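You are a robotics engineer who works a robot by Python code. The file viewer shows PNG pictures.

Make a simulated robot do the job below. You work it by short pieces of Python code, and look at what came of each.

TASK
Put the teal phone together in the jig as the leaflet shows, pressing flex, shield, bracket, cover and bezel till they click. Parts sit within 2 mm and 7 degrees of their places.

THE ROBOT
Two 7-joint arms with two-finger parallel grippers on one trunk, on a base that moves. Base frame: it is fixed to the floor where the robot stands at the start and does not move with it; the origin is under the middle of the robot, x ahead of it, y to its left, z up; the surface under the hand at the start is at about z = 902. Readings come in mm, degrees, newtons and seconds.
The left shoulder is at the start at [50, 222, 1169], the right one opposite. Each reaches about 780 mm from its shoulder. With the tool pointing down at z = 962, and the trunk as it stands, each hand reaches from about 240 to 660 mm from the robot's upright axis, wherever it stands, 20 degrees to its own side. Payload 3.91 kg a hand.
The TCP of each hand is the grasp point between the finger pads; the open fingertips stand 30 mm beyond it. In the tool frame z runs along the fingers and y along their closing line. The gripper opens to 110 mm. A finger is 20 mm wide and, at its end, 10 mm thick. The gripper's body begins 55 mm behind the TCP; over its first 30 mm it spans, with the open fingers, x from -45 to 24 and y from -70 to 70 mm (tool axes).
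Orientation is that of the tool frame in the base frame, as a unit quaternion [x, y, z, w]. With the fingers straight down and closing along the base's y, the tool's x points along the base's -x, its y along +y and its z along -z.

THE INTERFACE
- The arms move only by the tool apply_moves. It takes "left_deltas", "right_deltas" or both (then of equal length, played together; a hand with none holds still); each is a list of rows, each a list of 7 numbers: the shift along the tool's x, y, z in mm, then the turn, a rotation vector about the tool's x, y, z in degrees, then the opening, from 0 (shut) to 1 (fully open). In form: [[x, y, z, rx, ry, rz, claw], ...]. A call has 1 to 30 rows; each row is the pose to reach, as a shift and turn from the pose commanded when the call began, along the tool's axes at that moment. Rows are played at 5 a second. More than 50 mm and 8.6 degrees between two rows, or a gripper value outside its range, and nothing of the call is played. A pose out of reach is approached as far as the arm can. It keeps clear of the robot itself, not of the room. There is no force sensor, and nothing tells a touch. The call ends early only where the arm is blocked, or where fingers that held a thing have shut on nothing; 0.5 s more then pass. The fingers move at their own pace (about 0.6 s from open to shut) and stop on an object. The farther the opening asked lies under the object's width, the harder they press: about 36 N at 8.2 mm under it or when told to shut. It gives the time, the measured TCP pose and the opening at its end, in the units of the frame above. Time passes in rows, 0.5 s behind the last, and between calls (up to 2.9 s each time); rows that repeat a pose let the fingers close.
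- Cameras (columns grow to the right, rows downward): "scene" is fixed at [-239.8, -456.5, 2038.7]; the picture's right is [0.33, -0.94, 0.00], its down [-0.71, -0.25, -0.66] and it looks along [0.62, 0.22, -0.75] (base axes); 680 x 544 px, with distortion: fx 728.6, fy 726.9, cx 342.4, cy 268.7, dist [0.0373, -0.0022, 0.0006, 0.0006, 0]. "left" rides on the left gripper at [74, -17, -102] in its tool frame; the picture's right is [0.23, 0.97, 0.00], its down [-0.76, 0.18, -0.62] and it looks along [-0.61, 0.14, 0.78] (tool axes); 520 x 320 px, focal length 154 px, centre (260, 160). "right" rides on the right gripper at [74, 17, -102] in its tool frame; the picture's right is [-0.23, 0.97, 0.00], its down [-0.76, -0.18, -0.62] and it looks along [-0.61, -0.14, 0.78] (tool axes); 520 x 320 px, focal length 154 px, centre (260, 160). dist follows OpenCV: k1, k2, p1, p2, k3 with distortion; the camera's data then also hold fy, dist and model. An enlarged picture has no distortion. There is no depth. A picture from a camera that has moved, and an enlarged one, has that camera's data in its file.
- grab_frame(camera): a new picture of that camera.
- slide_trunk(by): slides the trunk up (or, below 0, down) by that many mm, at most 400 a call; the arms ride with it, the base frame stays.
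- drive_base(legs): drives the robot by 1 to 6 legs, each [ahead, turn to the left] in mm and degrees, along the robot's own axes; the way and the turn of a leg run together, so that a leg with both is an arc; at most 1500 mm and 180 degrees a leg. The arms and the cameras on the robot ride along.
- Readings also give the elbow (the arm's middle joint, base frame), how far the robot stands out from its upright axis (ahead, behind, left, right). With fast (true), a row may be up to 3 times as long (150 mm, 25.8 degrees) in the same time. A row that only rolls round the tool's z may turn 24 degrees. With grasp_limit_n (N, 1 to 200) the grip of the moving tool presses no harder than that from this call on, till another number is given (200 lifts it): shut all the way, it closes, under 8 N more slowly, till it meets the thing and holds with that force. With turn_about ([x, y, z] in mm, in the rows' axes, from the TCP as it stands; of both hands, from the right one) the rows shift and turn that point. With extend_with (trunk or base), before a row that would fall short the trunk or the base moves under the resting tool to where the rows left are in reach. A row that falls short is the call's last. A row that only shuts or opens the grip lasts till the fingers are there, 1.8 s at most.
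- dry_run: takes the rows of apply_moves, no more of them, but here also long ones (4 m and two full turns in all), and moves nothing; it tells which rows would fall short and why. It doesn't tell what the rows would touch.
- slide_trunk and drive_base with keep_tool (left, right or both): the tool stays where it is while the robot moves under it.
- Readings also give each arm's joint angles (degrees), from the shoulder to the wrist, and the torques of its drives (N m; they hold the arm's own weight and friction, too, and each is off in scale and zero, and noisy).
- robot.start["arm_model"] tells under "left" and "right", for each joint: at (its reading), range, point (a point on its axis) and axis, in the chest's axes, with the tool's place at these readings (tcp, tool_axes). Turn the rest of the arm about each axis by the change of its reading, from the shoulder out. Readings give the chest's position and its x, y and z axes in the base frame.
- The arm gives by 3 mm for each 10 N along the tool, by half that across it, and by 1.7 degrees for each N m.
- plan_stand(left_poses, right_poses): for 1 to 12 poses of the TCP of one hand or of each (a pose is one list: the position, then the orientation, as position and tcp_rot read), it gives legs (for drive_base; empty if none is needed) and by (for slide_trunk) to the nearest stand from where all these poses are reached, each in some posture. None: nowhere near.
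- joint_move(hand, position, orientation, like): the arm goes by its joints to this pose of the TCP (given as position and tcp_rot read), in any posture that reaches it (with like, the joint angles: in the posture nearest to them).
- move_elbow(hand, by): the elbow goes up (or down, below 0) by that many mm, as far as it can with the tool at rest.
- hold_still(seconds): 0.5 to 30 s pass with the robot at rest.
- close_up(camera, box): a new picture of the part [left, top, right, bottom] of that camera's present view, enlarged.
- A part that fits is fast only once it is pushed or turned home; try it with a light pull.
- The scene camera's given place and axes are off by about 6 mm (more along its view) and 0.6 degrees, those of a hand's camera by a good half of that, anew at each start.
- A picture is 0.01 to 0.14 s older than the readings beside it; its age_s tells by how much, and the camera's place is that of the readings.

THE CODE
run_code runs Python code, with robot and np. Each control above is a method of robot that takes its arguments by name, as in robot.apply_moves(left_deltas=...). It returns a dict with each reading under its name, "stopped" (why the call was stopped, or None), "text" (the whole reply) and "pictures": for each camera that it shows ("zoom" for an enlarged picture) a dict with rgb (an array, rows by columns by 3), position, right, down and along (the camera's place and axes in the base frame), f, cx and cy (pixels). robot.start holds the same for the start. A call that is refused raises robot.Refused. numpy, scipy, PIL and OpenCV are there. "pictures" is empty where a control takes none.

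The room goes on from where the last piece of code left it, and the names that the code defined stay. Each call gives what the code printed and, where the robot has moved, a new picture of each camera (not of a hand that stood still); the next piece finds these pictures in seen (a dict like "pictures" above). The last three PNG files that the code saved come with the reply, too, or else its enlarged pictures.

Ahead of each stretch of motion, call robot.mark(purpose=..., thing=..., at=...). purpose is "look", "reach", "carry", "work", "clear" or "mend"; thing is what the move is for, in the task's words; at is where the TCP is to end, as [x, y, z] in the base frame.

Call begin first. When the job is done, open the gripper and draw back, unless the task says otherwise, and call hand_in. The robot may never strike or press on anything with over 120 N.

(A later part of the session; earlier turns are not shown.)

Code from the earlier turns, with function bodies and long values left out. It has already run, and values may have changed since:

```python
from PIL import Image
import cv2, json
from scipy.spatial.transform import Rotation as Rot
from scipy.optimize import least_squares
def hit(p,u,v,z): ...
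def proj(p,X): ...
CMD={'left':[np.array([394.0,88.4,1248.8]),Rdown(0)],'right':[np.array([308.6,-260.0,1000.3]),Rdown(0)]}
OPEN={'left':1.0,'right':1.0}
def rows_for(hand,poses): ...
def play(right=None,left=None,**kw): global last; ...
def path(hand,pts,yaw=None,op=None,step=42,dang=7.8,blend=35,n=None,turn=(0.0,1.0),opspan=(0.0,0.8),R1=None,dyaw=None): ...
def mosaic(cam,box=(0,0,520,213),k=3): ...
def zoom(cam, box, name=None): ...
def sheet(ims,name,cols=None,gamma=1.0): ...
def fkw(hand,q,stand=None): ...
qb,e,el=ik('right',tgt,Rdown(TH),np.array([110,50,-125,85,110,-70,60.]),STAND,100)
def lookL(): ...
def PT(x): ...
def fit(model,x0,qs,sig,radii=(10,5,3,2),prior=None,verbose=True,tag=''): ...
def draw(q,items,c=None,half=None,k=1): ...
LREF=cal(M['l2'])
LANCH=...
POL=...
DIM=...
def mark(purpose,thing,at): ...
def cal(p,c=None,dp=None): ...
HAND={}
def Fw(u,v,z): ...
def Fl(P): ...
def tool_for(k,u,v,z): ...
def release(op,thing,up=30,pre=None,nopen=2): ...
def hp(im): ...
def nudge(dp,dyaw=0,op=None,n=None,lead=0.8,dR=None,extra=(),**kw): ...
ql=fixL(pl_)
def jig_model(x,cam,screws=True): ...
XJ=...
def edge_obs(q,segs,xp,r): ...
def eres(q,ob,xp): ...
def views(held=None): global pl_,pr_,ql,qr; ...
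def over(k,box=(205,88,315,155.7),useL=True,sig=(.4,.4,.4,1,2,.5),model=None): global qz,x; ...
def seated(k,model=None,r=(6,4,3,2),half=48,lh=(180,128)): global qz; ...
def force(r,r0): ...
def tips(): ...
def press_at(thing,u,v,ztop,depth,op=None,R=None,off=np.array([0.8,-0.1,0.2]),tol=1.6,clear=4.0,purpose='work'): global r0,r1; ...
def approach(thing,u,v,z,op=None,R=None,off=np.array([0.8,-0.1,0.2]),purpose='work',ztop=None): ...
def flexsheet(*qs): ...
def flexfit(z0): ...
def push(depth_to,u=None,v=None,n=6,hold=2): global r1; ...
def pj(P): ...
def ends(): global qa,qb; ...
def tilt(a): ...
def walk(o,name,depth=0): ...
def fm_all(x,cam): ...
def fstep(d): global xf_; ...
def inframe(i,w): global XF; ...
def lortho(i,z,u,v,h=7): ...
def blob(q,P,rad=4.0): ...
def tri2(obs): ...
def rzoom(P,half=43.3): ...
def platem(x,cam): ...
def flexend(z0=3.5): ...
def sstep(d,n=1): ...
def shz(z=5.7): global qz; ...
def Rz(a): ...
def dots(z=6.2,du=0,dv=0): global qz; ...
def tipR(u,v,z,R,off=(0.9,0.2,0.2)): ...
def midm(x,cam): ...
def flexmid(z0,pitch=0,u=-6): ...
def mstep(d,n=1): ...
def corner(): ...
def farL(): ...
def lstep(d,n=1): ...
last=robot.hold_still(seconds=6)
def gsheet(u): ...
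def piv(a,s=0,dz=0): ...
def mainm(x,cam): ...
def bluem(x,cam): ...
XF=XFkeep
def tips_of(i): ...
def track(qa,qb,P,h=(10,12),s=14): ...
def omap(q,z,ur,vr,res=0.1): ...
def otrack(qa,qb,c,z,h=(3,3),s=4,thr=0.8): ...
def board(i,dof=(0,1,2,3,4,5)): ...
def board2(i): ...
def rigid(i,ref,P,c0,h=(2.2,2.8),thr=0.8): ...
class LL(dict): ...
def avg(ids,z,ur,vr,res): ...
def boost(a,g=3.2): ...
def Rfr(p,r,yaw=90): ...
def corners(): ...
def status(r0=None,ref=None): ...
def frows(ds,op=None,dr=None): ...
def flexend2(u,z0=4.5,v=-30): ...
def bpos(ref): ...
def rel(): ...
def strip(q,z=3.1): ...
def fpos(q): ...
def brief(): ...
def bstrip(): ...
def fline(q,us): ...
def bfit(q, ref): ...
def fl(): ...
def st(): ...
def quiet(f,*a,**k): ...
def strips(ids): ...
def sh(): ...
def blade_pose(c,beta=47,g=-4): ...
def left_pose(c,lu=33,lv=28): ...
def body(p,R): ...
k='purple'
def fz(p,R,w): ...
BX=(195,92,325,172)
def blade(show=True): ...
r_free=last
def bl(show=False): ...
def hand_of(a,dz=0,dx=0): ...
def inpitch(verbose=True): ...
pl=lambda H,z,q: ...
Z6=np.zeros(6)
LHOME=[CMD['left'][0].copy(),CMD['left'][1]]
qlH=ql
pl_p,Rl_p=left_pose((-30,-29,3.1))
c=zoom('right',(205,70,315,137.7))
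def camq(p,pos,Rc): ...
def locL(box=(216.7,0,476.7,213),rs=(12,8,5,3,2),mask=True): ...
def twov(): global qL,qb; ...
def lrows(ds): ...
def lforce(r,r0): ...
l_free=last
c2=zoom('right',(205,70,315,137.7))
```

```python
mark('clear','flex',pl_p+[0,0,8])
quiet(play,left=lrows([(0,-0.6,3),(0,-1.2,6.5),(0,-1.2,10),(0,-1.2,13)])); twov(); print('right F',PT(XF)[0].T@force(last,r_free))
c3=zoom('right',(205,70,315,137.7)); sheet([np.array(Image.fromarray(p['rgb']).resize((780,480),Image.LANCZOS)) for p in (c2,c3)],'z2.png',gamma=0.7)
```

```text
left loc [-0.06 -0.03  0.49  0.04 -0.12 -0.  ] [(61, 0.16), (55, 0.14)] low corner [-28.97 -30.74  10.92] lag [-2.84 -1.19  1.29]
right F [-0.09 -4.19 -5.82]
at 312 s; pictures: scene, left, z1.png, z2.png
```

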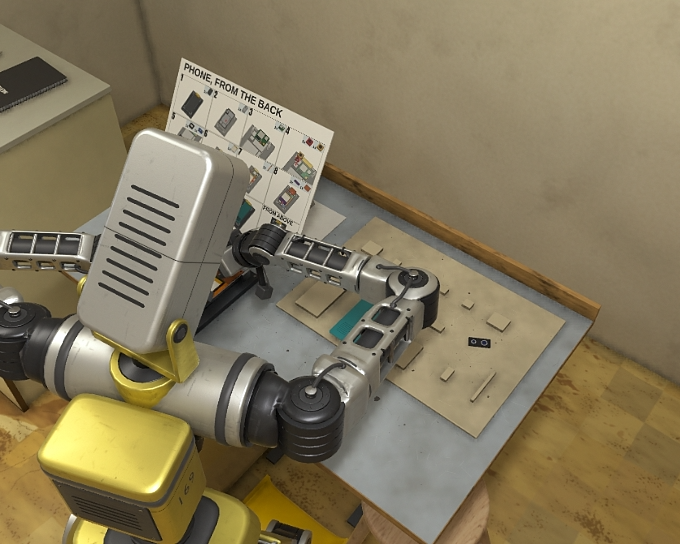

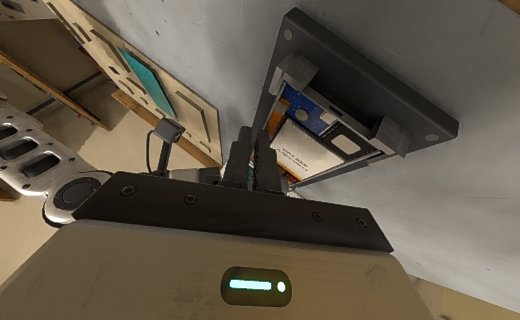

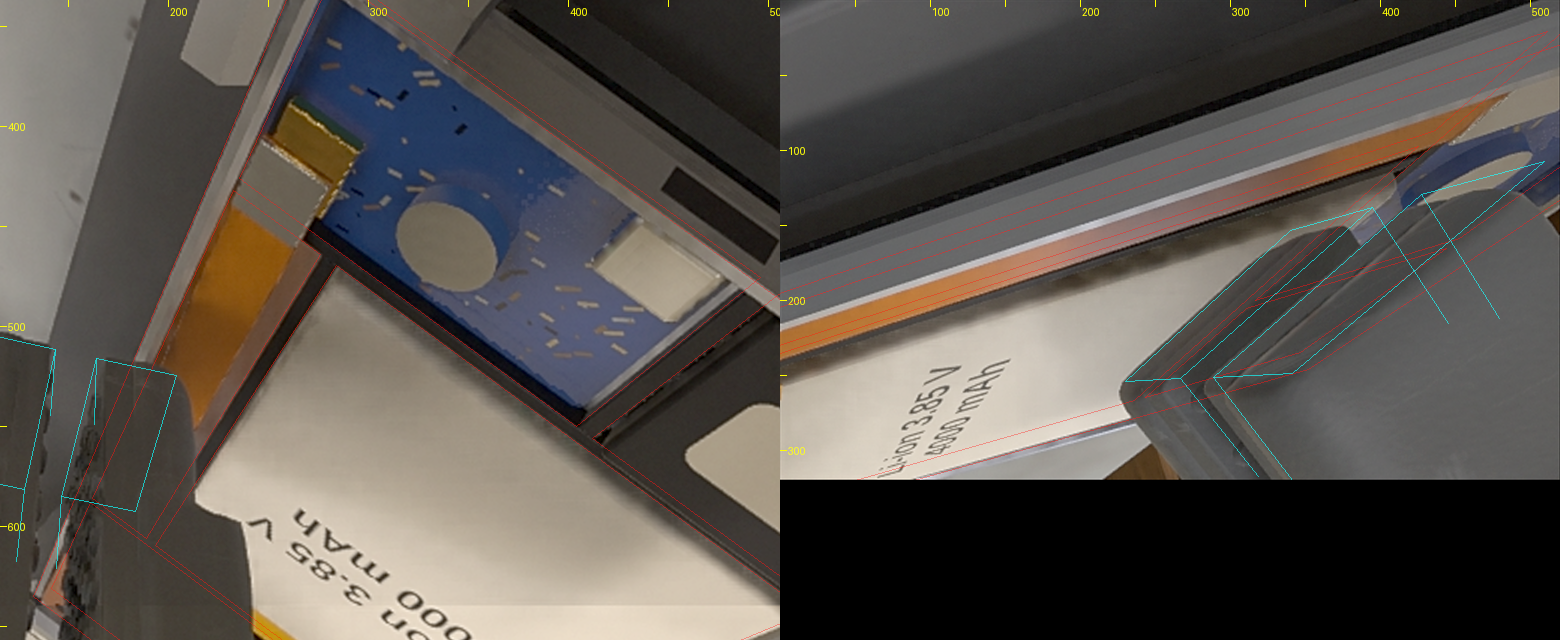

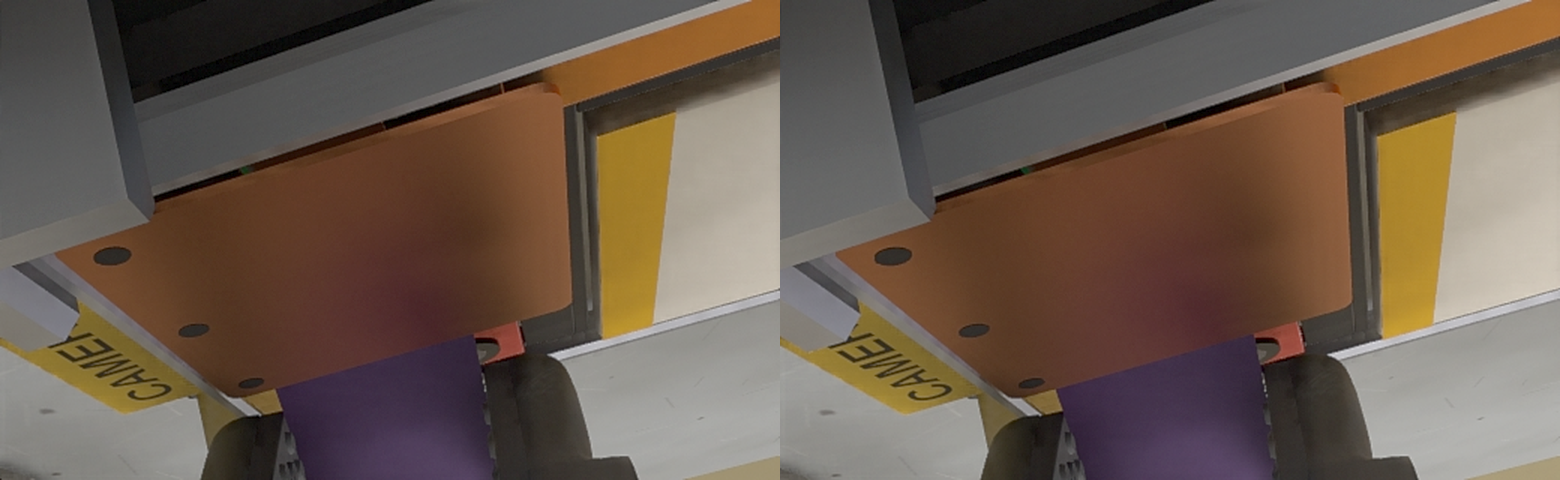

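```python
qLa,qba,c_a=qL,qb,c3
mark('work','flex',pl_p)
quiet(play,left=lrows([(0,0.3,-3),(0,0.6,-6.5),(0,0.7,-8.7),(0,1.2,-9.3),(0,2.5,-9.3),(0,3.9,-9.3)])); twov(); print('left F',lforce(last,l_free))
print('blue end moved',otrack(qLa,qL,(-56,-30),3.7,h=(6,3.5),thr=0.5),'frame',otrack(qLa,qL,(-52,-8),3.0,h=(4,12),thr=0.5))
c4=zoom('right',(205,70,315,137.7))
sheet([np.array(Image.fromarray(p['rgb']).resize((780,480),Image.LANCZOS)) for p in (c_a,c4)]+[omap(q,3.1,(-66,-30),(-42,-15),0.075) for q in (qLa,qL)],'z2.png',cols=2,gamma=0.7)
```

```text
left loc [ 0.24 -0.21  0.91  0.27 -0.11  0.08] [(72, 0.2), (47, 0.2)] low corner [-29.36 -29.34   2.66] lag [-3.38 -3.66  2.29]
left F [ 0.24  4.08 -6.07]
blue end moved [-0.14 -0.05] frame [-0.26 -0.02]
at 313 s; pictures: scene, left, z1.png, z2.png
```

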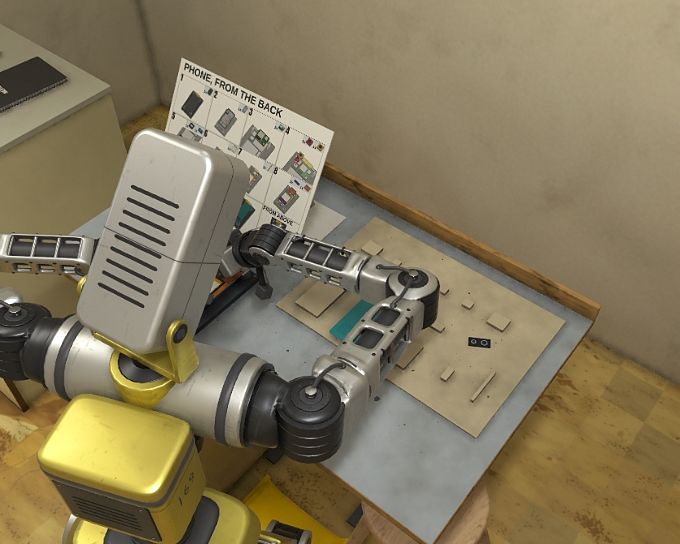

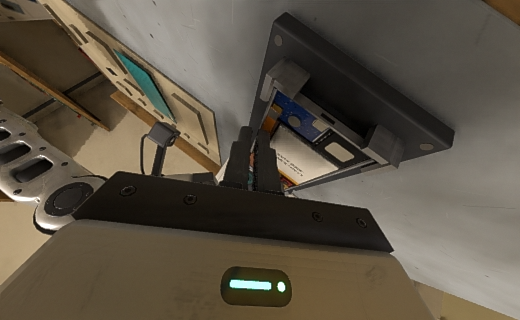

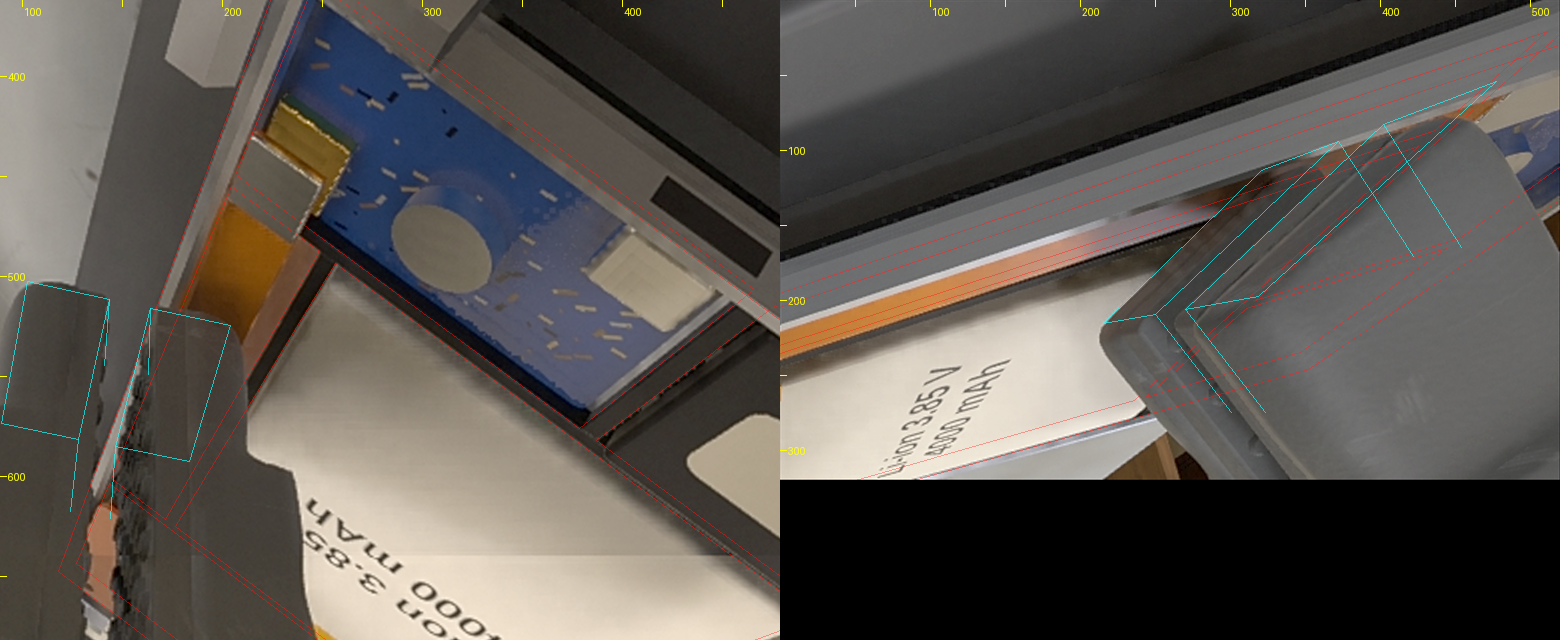

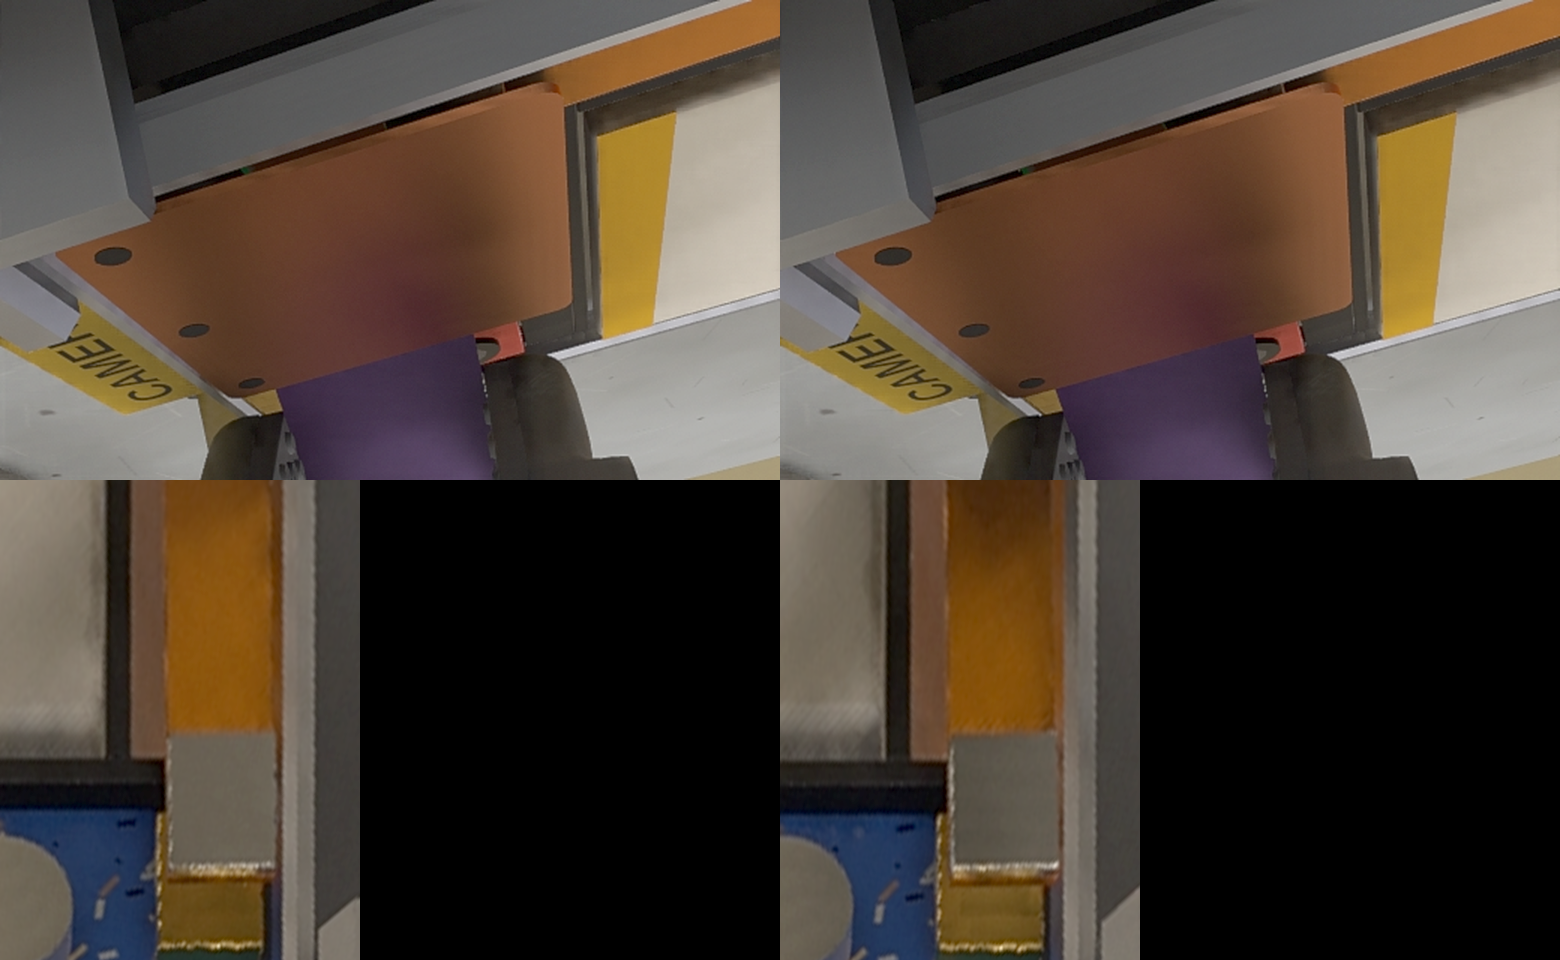

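```python
quiet(play,left=lrows([(0,1.2,0.4),(0,2.4,0.8)])); twov(); print('left F',lforce(last,l_free))
print('blue end moved',otrack(qLa,qL,(-56,-30),3.7,h=(6,3.5),thr=0.5),'frame',otrack(qLa,qL,(-52,-8),3.0,h=(4,12),thr=0.5))
c4=zoom('right',(205,70,315,137.7))
sheet([np.array(Image.fromarray(p['rgb']).resize((780,480),Image.LANCZOS)) for p in (c_a,c4)]+[omap(q,3.1,(-66,-30),(-42,-15),0.075) for q in (qLa,qL)],'z2.png',cols=2,gamma=0.7)
```

```text
left loc [-0.27 -0.33  0.24  0.12 -0.06  0.09] [(69, 0.22), (47, 0.35)] low corner [-29.86 -26.97   2.94] lag [-3.79 -3.44  1.77]
left F [ 0.63  5.89 -4.18]
blue end moved [-0.78  2.61] frame [-0.28  0.5 ]
at 314 s; pictures: scene, z1.png, z2.png
```

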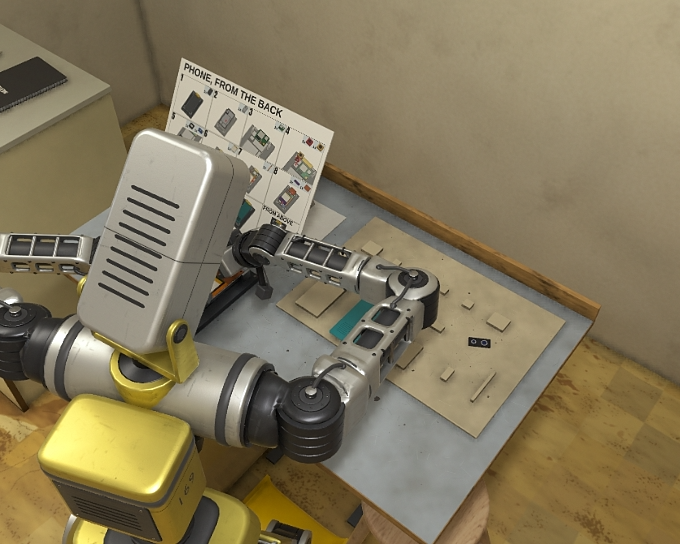

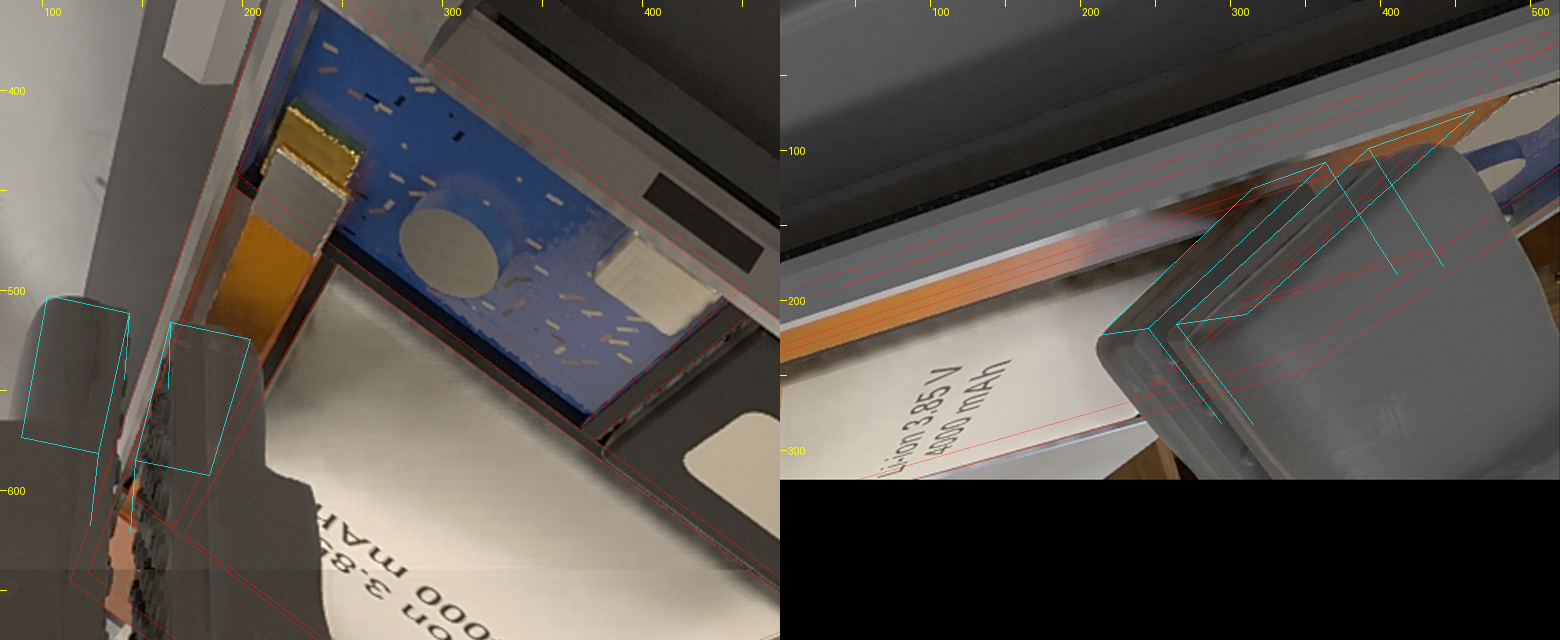

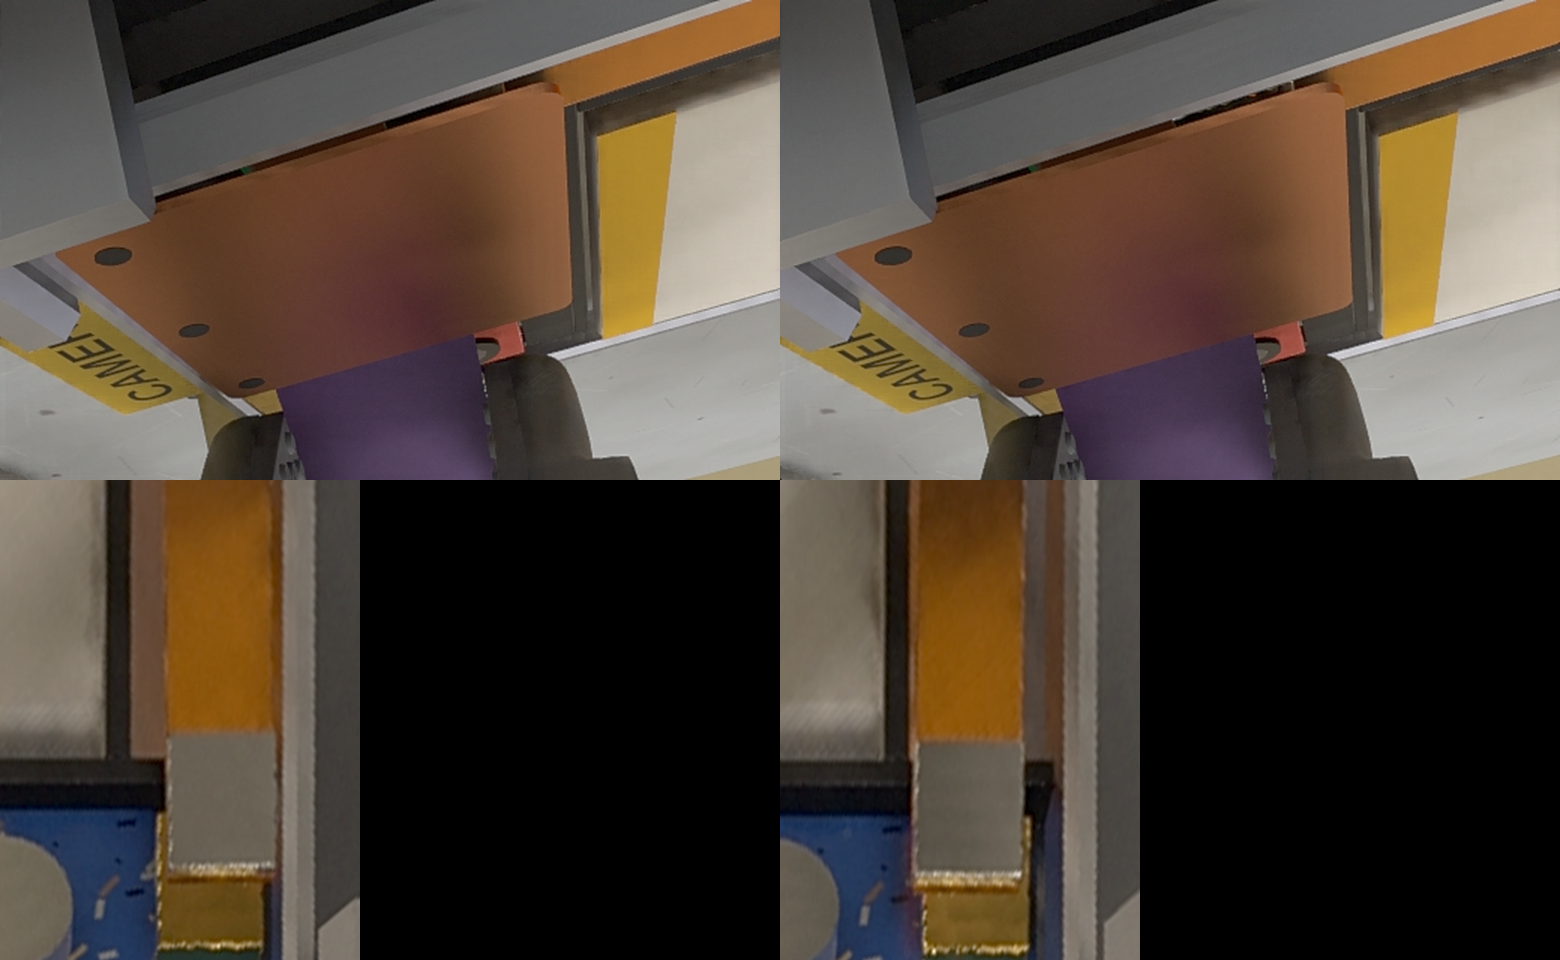

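```python
mark('clear','flex',LHOME[0])
un=lrows([(0,-2.2,0.8),(0,-3.0,4),(0,-3,14)])
save=list(CMD['left']); CMD['left']=[un[-1][0],un[-1][1]]
pL=un+path('left',[pl_p+[0,0,48]-8*PT(XF)[0][:,0],LHOME[0]*0.5+(pl_p+[0,0,50])*0.5-25*PT(XF)[0][:,0],LHOME[0]],R1=LHOME[1],turn=(0.35,1),blend=35,step=35,dang=7.5); CMD['left']=save
ds=[(0,0,0),(0,1.5,1.5),(0,3.4,3.4),(0,5.3,5.2),(0,7.5,7.4),(0,10,10.3),(0,11.5,13.5),(0,12,16)]
rr=frows(ds+[ds[-1]]*(len(pL)-len(ds)))
play(right=rr,left=pL)
pl_=lookL(); print(LREF['rgb'].shape,LREF['cx'],LREF['cy'],pl_['cx'],pl_['cy'],len(LANCH))
sheet([qlH['rgb'],pl_['rgb']],'z1.png',gamma=0.8)
```

```text
right t 316.9 pos [621.6 119.1 977.1] cmd [621.11 118.67 976.12] yaw 68.22 (cmd 68.08) tilt [13.67 39.55] w 24.9 stop None
   q [83.6, 16.5, -94.0, 95.1, 71.3, -39.0, 20.6] tau [12.1, -0.64, 6.44, 0.84, -0.17, 0.68, 0.04] elb [513.1, -291.4, 1136.2]
left t 316.9 pos [ 563.8  342.8 1014.2] cmd [ 564.13  341.5  1015.  ] yaw -11.28 (cmd -11.00) tilt [ -4.85 -24.01] w 4.9 stop None
   q [88.8, 72.9, -85.6, 92.6, -65.0, 90.6, -173.1] tau [11.78, -0.49, 6.09, -0.15, 0.32, 0.03, 0.08] elb [299.8, 486.8, 1169.2]
(1280, 1560, 3) 1559.5 959.5 899.5 929.5 10
at 317 s; pictures: scene, right, left, z1.png
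```

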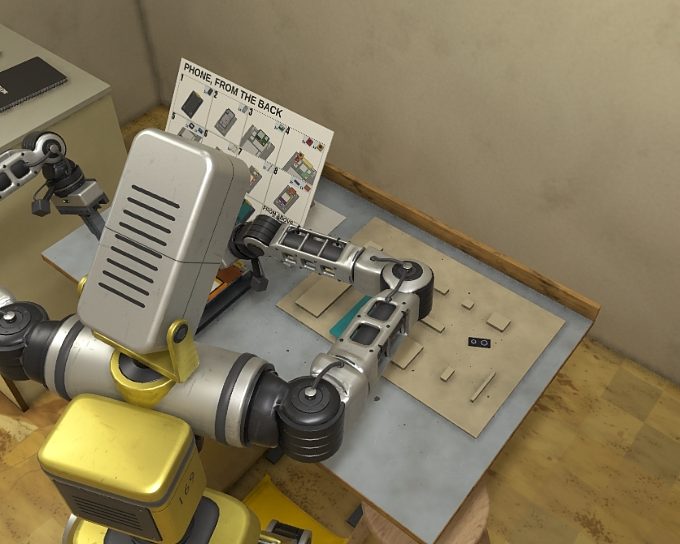

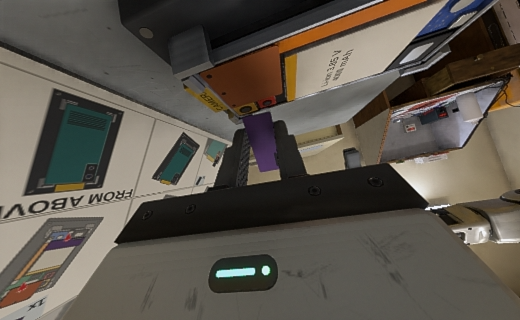

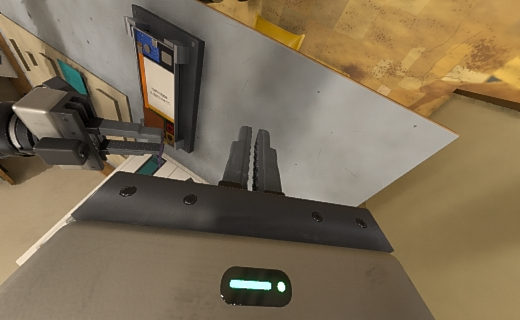

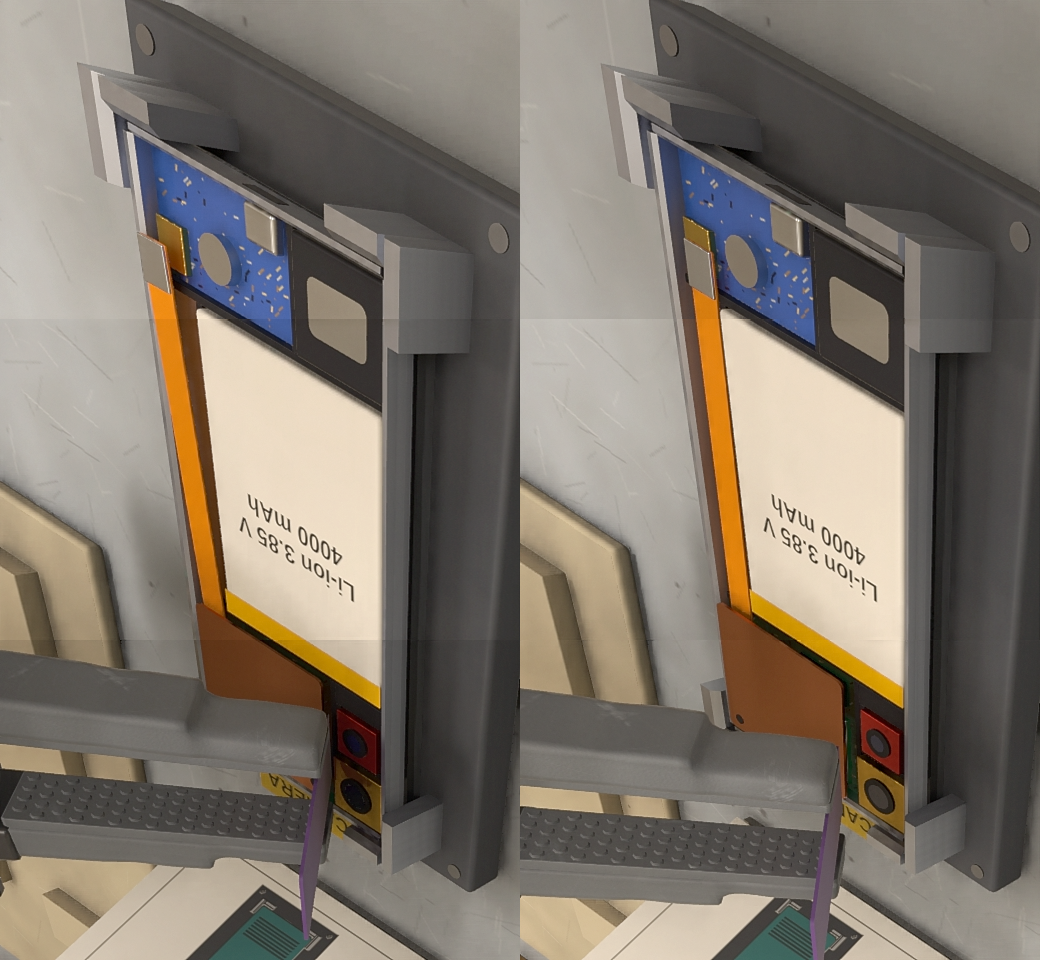

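```python
pn=mosaic('left',(0,0,260,213.3),6); print(pn['rgb'].shape,pn['cx'],pn['cy'])
g0=cv2.cvtColor(LREF['rgb'],cv2.COLOR_RGB2GRAY).astype(np.float32); g1=cv2.cvtColor(pn['rgb'],cv2.COLOR_RGB2GRAY).astype(np.float32)
cands=[np.array(P_) for P_ in LANCH]
for c_ in cv2.goodFeaturesToTrack(cv2.GaussianBlur(g0,(0,0),1),1500,0.0004,22,blockSize=7)[:,0]:
    P_=hit(LREF,*c_,901.2); f_=Fl(P_)
    if -150<f_[0]<150 and -130<f_[1]<200 and not(-115<f_[0]<135 and -95<f_[1]<62): cands.append(P_)
Xs=[];UV=[]
for P_ in cands:
    u0=proj(LREF,P_); u1=u0+[3.5,0]
    if not(30<u0[0]<1400 and 30<u0[1]<1000): continue
    a=cv2.getRectSubPix(g0,(25,25),tuple(map(float,u0))); b=cv2.getRectSubPix(g1,(45,45),tuple(map(float,u1)))
    m=cv2.matchTemplate(b,a,cv2.TM_CCOEFF_NORMED); j,i=np.unravel_index(m.argmax(),m.shape)
    if m.max()<0.8 or not(0<i<20 and 0<j<20): continue
    s=np.array([i-10+0.5*(m[j,i-1]-m[j,i+1])/(m[j,i-1]-2*m[j,i]+m[j,i+1]),j-10+0.5*(m[j-1,i]-m[j+1,i])/(m[j-1,i]-2*m[j,i]+m[j+1,i])]); Xs.append(P_);UV.append(u1+s)
Xs=np.array(Xs);UV=np.array(UV); Rc=np.c_[LREF['right'],LREF['down'],LREF['along']]
def mk(y):
    R_=Rot.from_rotvec(y[3:],degrees=True).as_matrix()@Rc; return dict(pn)|dict(position=LREF['position']+y[:3],right=R_[:,0],down=R_[:,1],along=R_[:,2])
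s=least_squares(lambda y:np.r_[((proj(mk(y),Xs)-UV)/0.2).ravel(),y/[2,2,2,.4,.4,.4]],np.zeros(6),loss='soft_l1'); print(len(Xs),s.x,np.median(np.abs(s.fun[:-6]))*0.2)
LREF_old=LREF; LREF=mk(s.x)
views(k); views(k); blade(False)
qz=cal(zoom('right',BX)); lz=zoom('left',(115,120,201.67,173.3)); lz.update({n:ql[n] for n in ('position','right','down','along')})
sheet([draw(lz,[(Z6,pl(hand_of(a),0,qz)+pl(hand_of(a),0.8,qz),(255,255,0,110))],Fw(62,42,36),(55,150),2.4) for a in (0,1)]+[draw(qz,[(Z6,pl(hand_of(0),0.8,qz),(255,255,0,110))],(270,160),(110,160),2)],'z1.png',gamma=0.7)
print(fline(ql,(-46,-42,-22,-15,-5,5,10,15,25))[:,1],fpos(ql))
```

```text
(1280, 1560, 3) 1559.5 959.5
77 [ 0.35  0.43 -0.7  -0.21 -0.04 -0.21] 0.6299049686576268
located [(66, 0.18), (54, 0.1), (63, 0.24), (6, 0.09)] tool [621.93 118.74 976.49] yaw 68.24 - cmd [0.83 0.07 0.37] frame in jig [ 0.47 -0.45] -0.05
located [(66, 0.18), (54, 0.1), (63, 0.21), (6, 0.11)] tool [621.94 118.74 976.49] yaw 68.24 - cmd [0.83 0.07 0.37] frame in jig [ 0.48 -0.44] -0.05
blade corners [[73.36, 20.38, 11.5], [47.42, 21.5, 12.84]] beta 46.7 | clear of shield [-0.63 -0.73] of rib [1.49 1.59] of cam 1.95
[-29.05 -29.05 -29.15 -29.2  -29.25 -29.3  -29.3  -29.35 -29.4 ] -6.299999999999997
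at 317 s; pictures: z1.png
```

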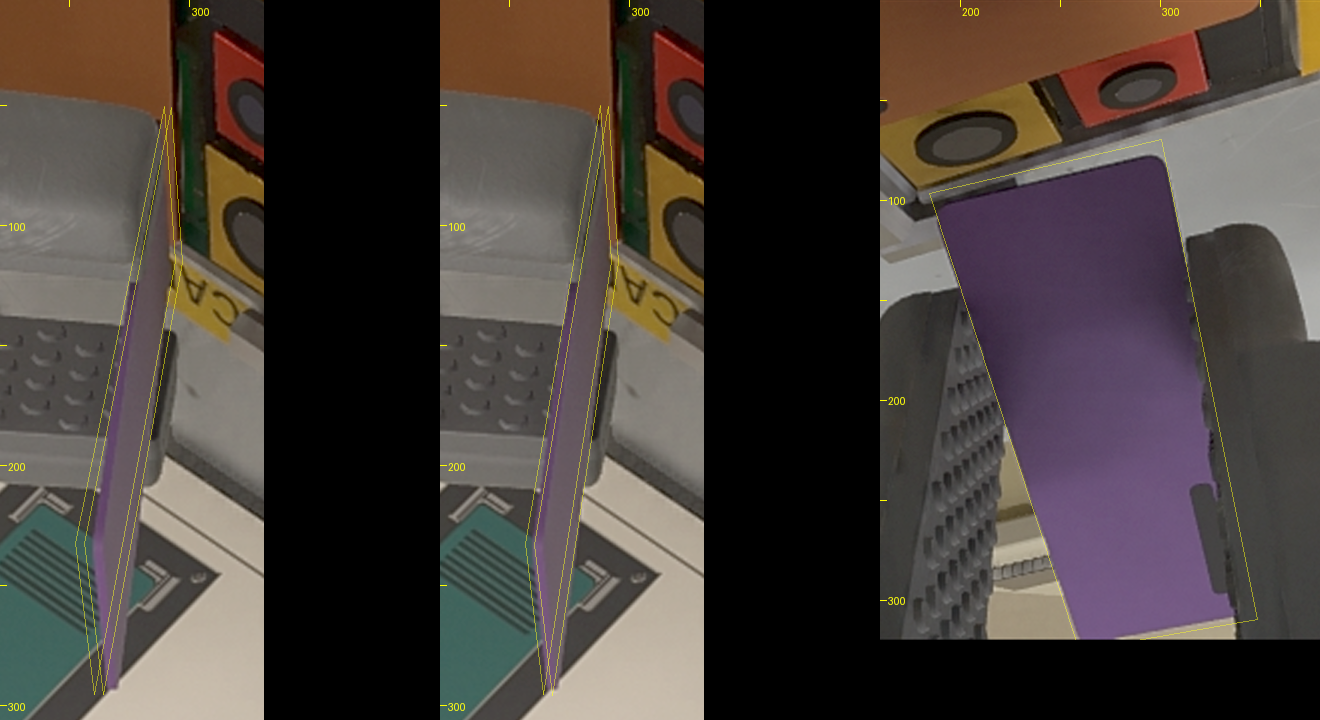

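```python
e=proj(LREF,Xs)-UV; print(np.round(e[:10],2).tolist())
JP=[Fw(*c_) for c_ in ()]
w=np.where(np.arange(len(Xs))<10,3.0,0.4)
s=least_squares(lambda y:np.r_[((proj(mk0(y),Xs)-UV)/0.3*w[:,None]).ravel(),y/[2,2,2,.4,.4,.4]],np.zeros(6),loss='soft_l1') if (mk0:=lambda y:(lambda R_:dict(pn)|dict(position=LREF_old['position']+y[:3],right=R_[:,0],down=R_[:,1],along=R_[:,2]))(Rot.from_rotvec(y[3:],degrees=True).as_matrix()@Rc)) else None
LREF=mk0(s.x); print(s.x,np.round((proj(LREF,Xs)-UV)[:10],2).tolist()); views(k)
for q in (qlH,ql):
    oj=edge_obs(q,jig_model(XJ,None),XJ,2); e=eres(q,oj,XJ); print(len(e),np.median(np.abs(e)).round(2))
print([otrack(qlH,ql,c[:2],c[2],h=(4,4)) for c in ((-87,-44,8.9),(-87,25,8.9),(-67,45,8.9),(67,45,8.9))])
def toolq(q):
    F_=np.array([[0,-1,0],[-1,0,0],[0,0,-1.]]); o=dict(q); o['position']=F_@q['Rt'].T@(q['position']-q['tp'])
    for n in ('right','down','along'): o[n]=F_@q['Rt'].T@q[n]
    return o,F_
qz=cal(zoom('right',(195,96,325,176))); qt,F_=toolq(qz)
md=lambda x,cam:[((13,-32,0.8),(13,-25,0.8),(-1,0,0),-1),((13,-23,0.8),(13,-4,0.8),(-1,0,0),POL[k]),((13,0,0.8),(13,33,0.8),(-1,0,0),POL[k]),((-13,-33,0.8),(-13,-25.5,0.8),(1,0,0),-1),((-6,35.5,0.8),(10,35.5,0.8),(0,-1,0),POL[k]),((-10,-35.5,0),(2,-35.5,0),(0,1,0),-1)]
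xt=fit(md,[0,14.2,-29.5,0,-1.7,0,*DIM[k]],[qt],[.1,1,.4,.3,.5,.5,0,0,0],(8,5,3,2)); R_,t_=PT(xt); HAND[k]=(F_.T@R_,F_.T@t_); print(HAND[k])
lz=zoom('left',(115,120,201.67,173.3)); lz.update({n:ql[n] for n in ('position','right','down','along')})
sheet([draw(lz,[(Z6,pl(HAND[k],0,qz)+pl(HAND[k],0.8,qz),(255,255,0,110))],Fw(62,42,36),(55,150),2.4),draw(qz,[(Z6,pl(HAND[k],0,qz)+pl(HAND[k],0.8,qz),(255,255,0,110))],(270,160),(110,160),2.25)],'z1.png',gamma=0.7)
```

```text
[[0.56, 1.02], [0.29, 0.35], [-0.6, -0.64], [0.26, -0.16], [0.66, 0.13], [-1.28, -0.8], [-0.29, -0.35], [-2.47, 0.15], [9.3, 6.6], [0.28, -0.25]]
[ 0.35  0.24 -0.71 -0.18 -0.06 -0.22] [[0.23, 0.78], [0.36, 0.21], [-0.51, -0.48], [-0.1, -0.38], [0.7, 0.01], [-1.24, -0.84], [-0.2, -0.19], [-2.42, 0.09], [9.28, 6.82], [0.08, -0.09]]
located [(66, 0.19), (53, 0.1), (64, 0.2), (6, 0.11)] tool [621.94 118.74 976.48] yaw 68.24 - cmd [0.84 0.07 0.37] frame in jig [ 0.48 -0.44] -0.06
106 0.42
118 0.23
[array([-0.1 ,  0.09]), array([ 0.02, -0.19]), array([ 0.07, -0.08]), array([ 0.3 , -0.16])]
 fit [  0.01  14.57 -29.94  -0.03  -3.02  -0.05  26.    71.     0.8 ] sd [0.05 0.14 0.24 0.08 0.18 0.45 0.   0.   0.  ] n/med [(39, 0.07)]
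(array([[ 0.  , -1.  , -0.05],
       [-1.  , -0.  ,  0.  ],
       [-0.  ,  0.05, -1.  ]]), array([-14.57,  -0.01,  29.94]))
at 317 s; pictures: z1.png
```

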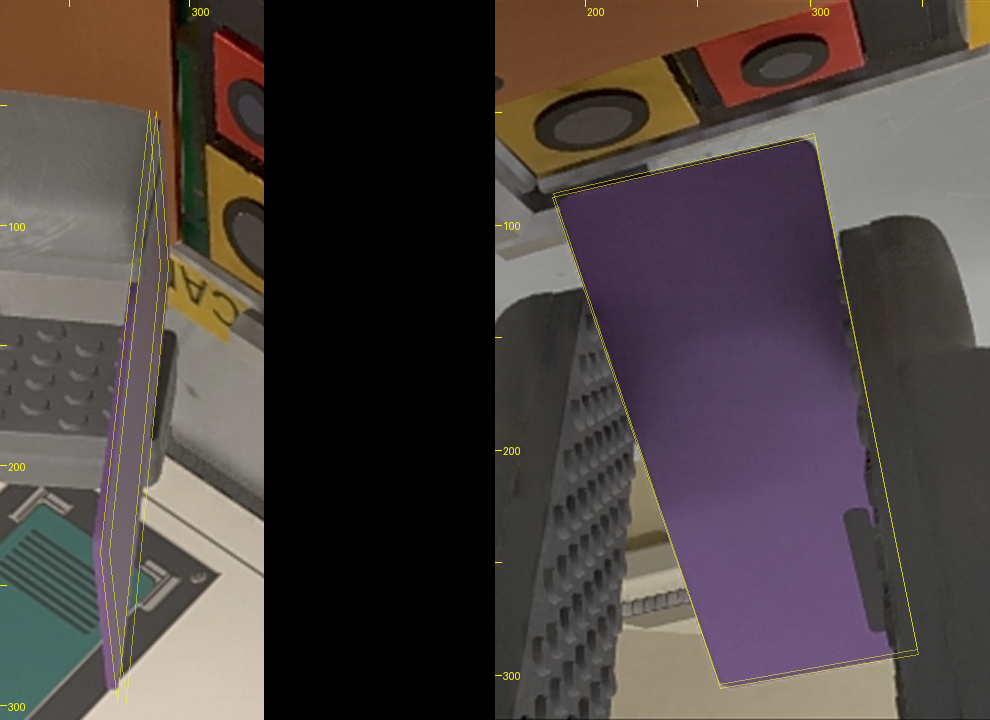

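```python
HAND[k]=hand_of(2.2,-0.1,-0.7)
tp,Rt=tool_for(k,-65.5,1.0,7.1); mark('carry','bracket',tp); p=CMD['right'][0]; e=tp-np.array([0.7,-0.3,0.1]); h=5.5
pr=path('right',[p+[0,0,12]-10*PT(XF)[0][:,0],e+[0,0,h+22],e+[0,0,h+4]],R1=Rt,turn=(0.03,0.85),blend=30,dang=8.4,step=30)+[(e+[0,0,h+1.2],Rt,0),(e+[0,0,h],Rt,0)]
for p_,R_,o in pr:
    Rh,th=HAND[k]; print(np.round(Fl(p_+R_.apply([0,0,30])),1),'low %.1f'%min(Fl(p_+R_.apply(Rh@[a*13,b*35.5,0]+th))[2] for a in (1,-1) for b in (1,-1)))
t=robot.dry_run(right_deltas=rows_for('right',pr))['text']; print(t)
if 'short' not in t:
    play(right=pr); x=over(k,(195,96,325,176),sig=(.5,.5,.5,1,2,1))
```

```text
[56.7 35.5 32.5] low 17.7
[42.3 30.9 36.2] low 23.2
[20.7 22.4 35.5] low 25.1
[-0.9 13.4 34.2] low 26.7
[-22.3   4.2  33.5] low 29.1
[-43.8  -5.2  33.2] low 31.9
[-62.1 -12.3  30.3] low 30.8
[-66.2 -13.3  20.4] low 20.9
[-66.2 -13.3  15.9] low 16.5
[-66.2 -13.3  13.1] low 13.7
[-66.2 -13.3  11.9] low 12.5
every row is in reach
right t 319.4 pos [491.2 133.8 970.8] cmd [491.44 134.04 970.11] yaw 70.62 (cmd 70.70) tilt [0.58 1.96] w 24.9 stop None
   q [96.1, -9.7, -97.4, 86.5, 95.8, -80.1, 27.2] tau [10.58, 0.72, 5.54, -0.43, -0.08, 0.08, 0.03] elb [505.0, -155.6, 1197.8]
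located [(104, 0.14), (48, 0.06), (69, 0.13), (8, 0.07)] tool [492.02 133.98 970.42] yaw 70.57 - cmd [ 0.58 -0.06  0.31] frame in jig [ 0.41 -0.46] -0.01
   by hand [-65.64   1.16  12.76] yaw -0.18 tips [-65.64 -13.15  12.24]
 fit [496.98 147.96 940.95 -19.14   0.21  -0.33  26.    71.     0.8 ] sd [0.03 0.05 0.04 0.07 0.05 0.21 0.   0.   0.  ] n/med [(34, 0.14), (58, 0.14)]
   in hand: underside centre [-13.8   -0.08  -0.03] yaw -89.71 normal [-1.8   0.43]
   in frame [-65.52   0.64  12.75] yaw 0.11
at 319 s; pictures: scene, right, z1.png
```

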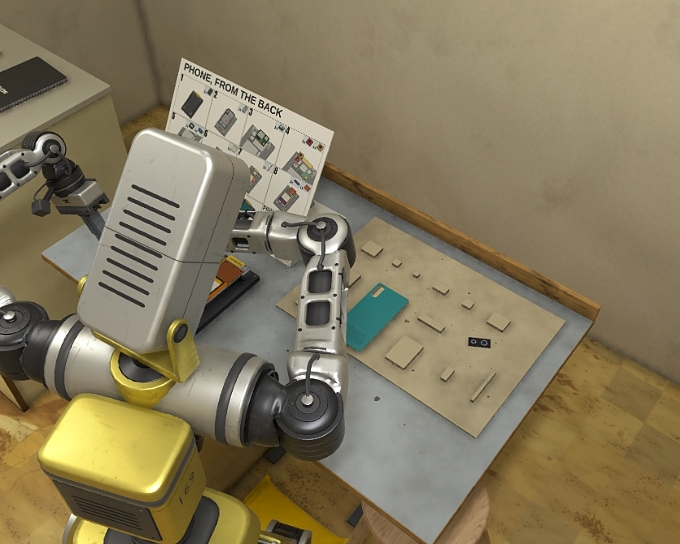

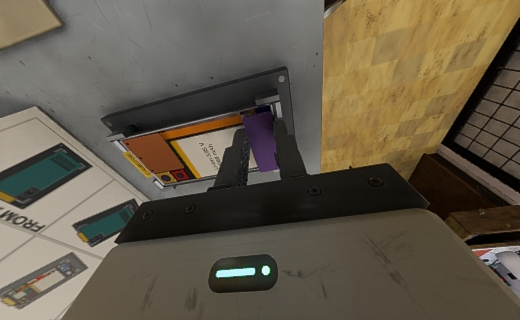

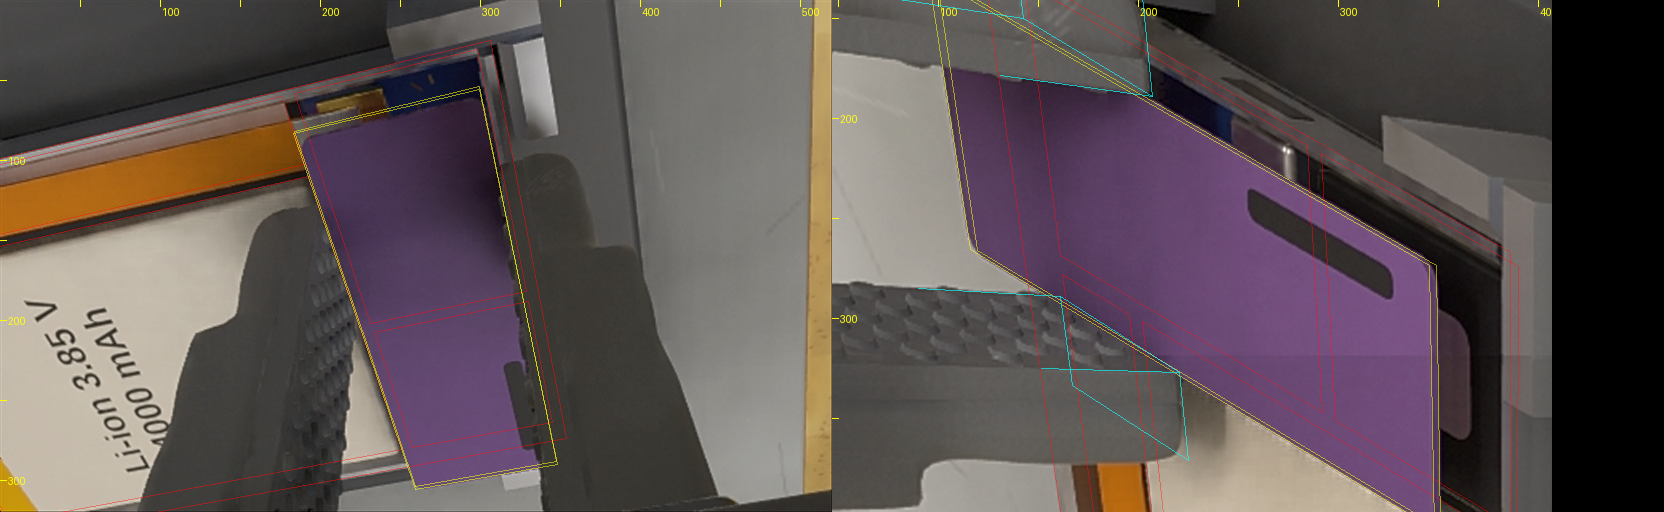

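```python
nudge([0,0,-5.6],dyaw=0.1,n=3); x=over(k,(195,96,325,176),sig=(.5,.5,.5,1,2,1))
c=Fl(x[:3])
if abs(c[0]+65.5)<0.8 and -0.5<c[1]<1.8 and c[2]<7.8:
    release(32,'bracket',up=16,nopen=3); x=seated(k)
```

```text
right t 320.4 pos [493.3 132.9 965.5] cmd [491.44 134.04 964.51] yaw 71.20 (cmd 70.80) tilt [0.57 1.96] w 24.9 stop None
   q [95.5, -9.7, -98.0, 86.4, 95.2, -79.7, 26.7] tau [10.02, 1.2, 5.55, -0.23, 0.02, 0.02, 0.02] elb [508.4, -152.8, 1194.1]
located [(90, 0.11), (45, 0.07), (70, 0.16), (6, 0.03)] tool [492.19 133.95 964.52] yaw 71.13 - cmd [ 0.75 -0.09  0.01] frame in jig [ 0.32 -0.21] -0.16
   by hand [-65.48   0.74   6.84] yaw 0.53 tips [-65.3  -13.56   6.34]
 fit [497.07 147.95 935.12 -18.69   0.21  -0.58  26.    71.     0.8 ] sd [0.03 0.05 0.04 0.07 0.06 0.22 0.   0.   0.  ] n/med [(34, 0.11), (58, 0.12)]
   in hand: underside centre [-13.81  -0.09  -0.11] yaw -89.82 normal [-1.74  0.59]
   in frame [-65.34   0.23   6.92] yaw 0.71
right t 322.3 pos [491.1 133.  981.5] cmd [491.44 134.04 980.51] yaw 71.20 (cmd 70.80) tilt [0.57 1.96] w 31.8 stop None
   q [97.0, -9.3, -96.1, 86.7, 96.5, -81.4, 26.6] tau [11.09, 0.68, 5.74, -0.79, 0.04, -0.05, 0.01] elb [507.5, -159.2, 1204.7]
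located [(120, 0.12), (54, 0.05), (87, 0.08), (10, 0.05)] tool [492.35 132.74 980.85] yaw 71.11 - cmd [ 0.91 -1.3   0.34] frame in jig [ 0.33 -0.22] -0.17
 fit [497.07 148.08 933.64 -18.8   -0.32  -1.76  26.    71.     0.8 ] sd [0.03 0.06 0.05 0.06 0.08 0.26 0.   0.   0.  ] n/med [(57, 0.3), (61, 0.24)]
   in frame [-65.38   0.36   5.44] seat (-65.5, 0, 4.2) yaw 0.61 tilt [-0.32 -1.76]
at 322 s; pictures: scene, right, z1.png
```

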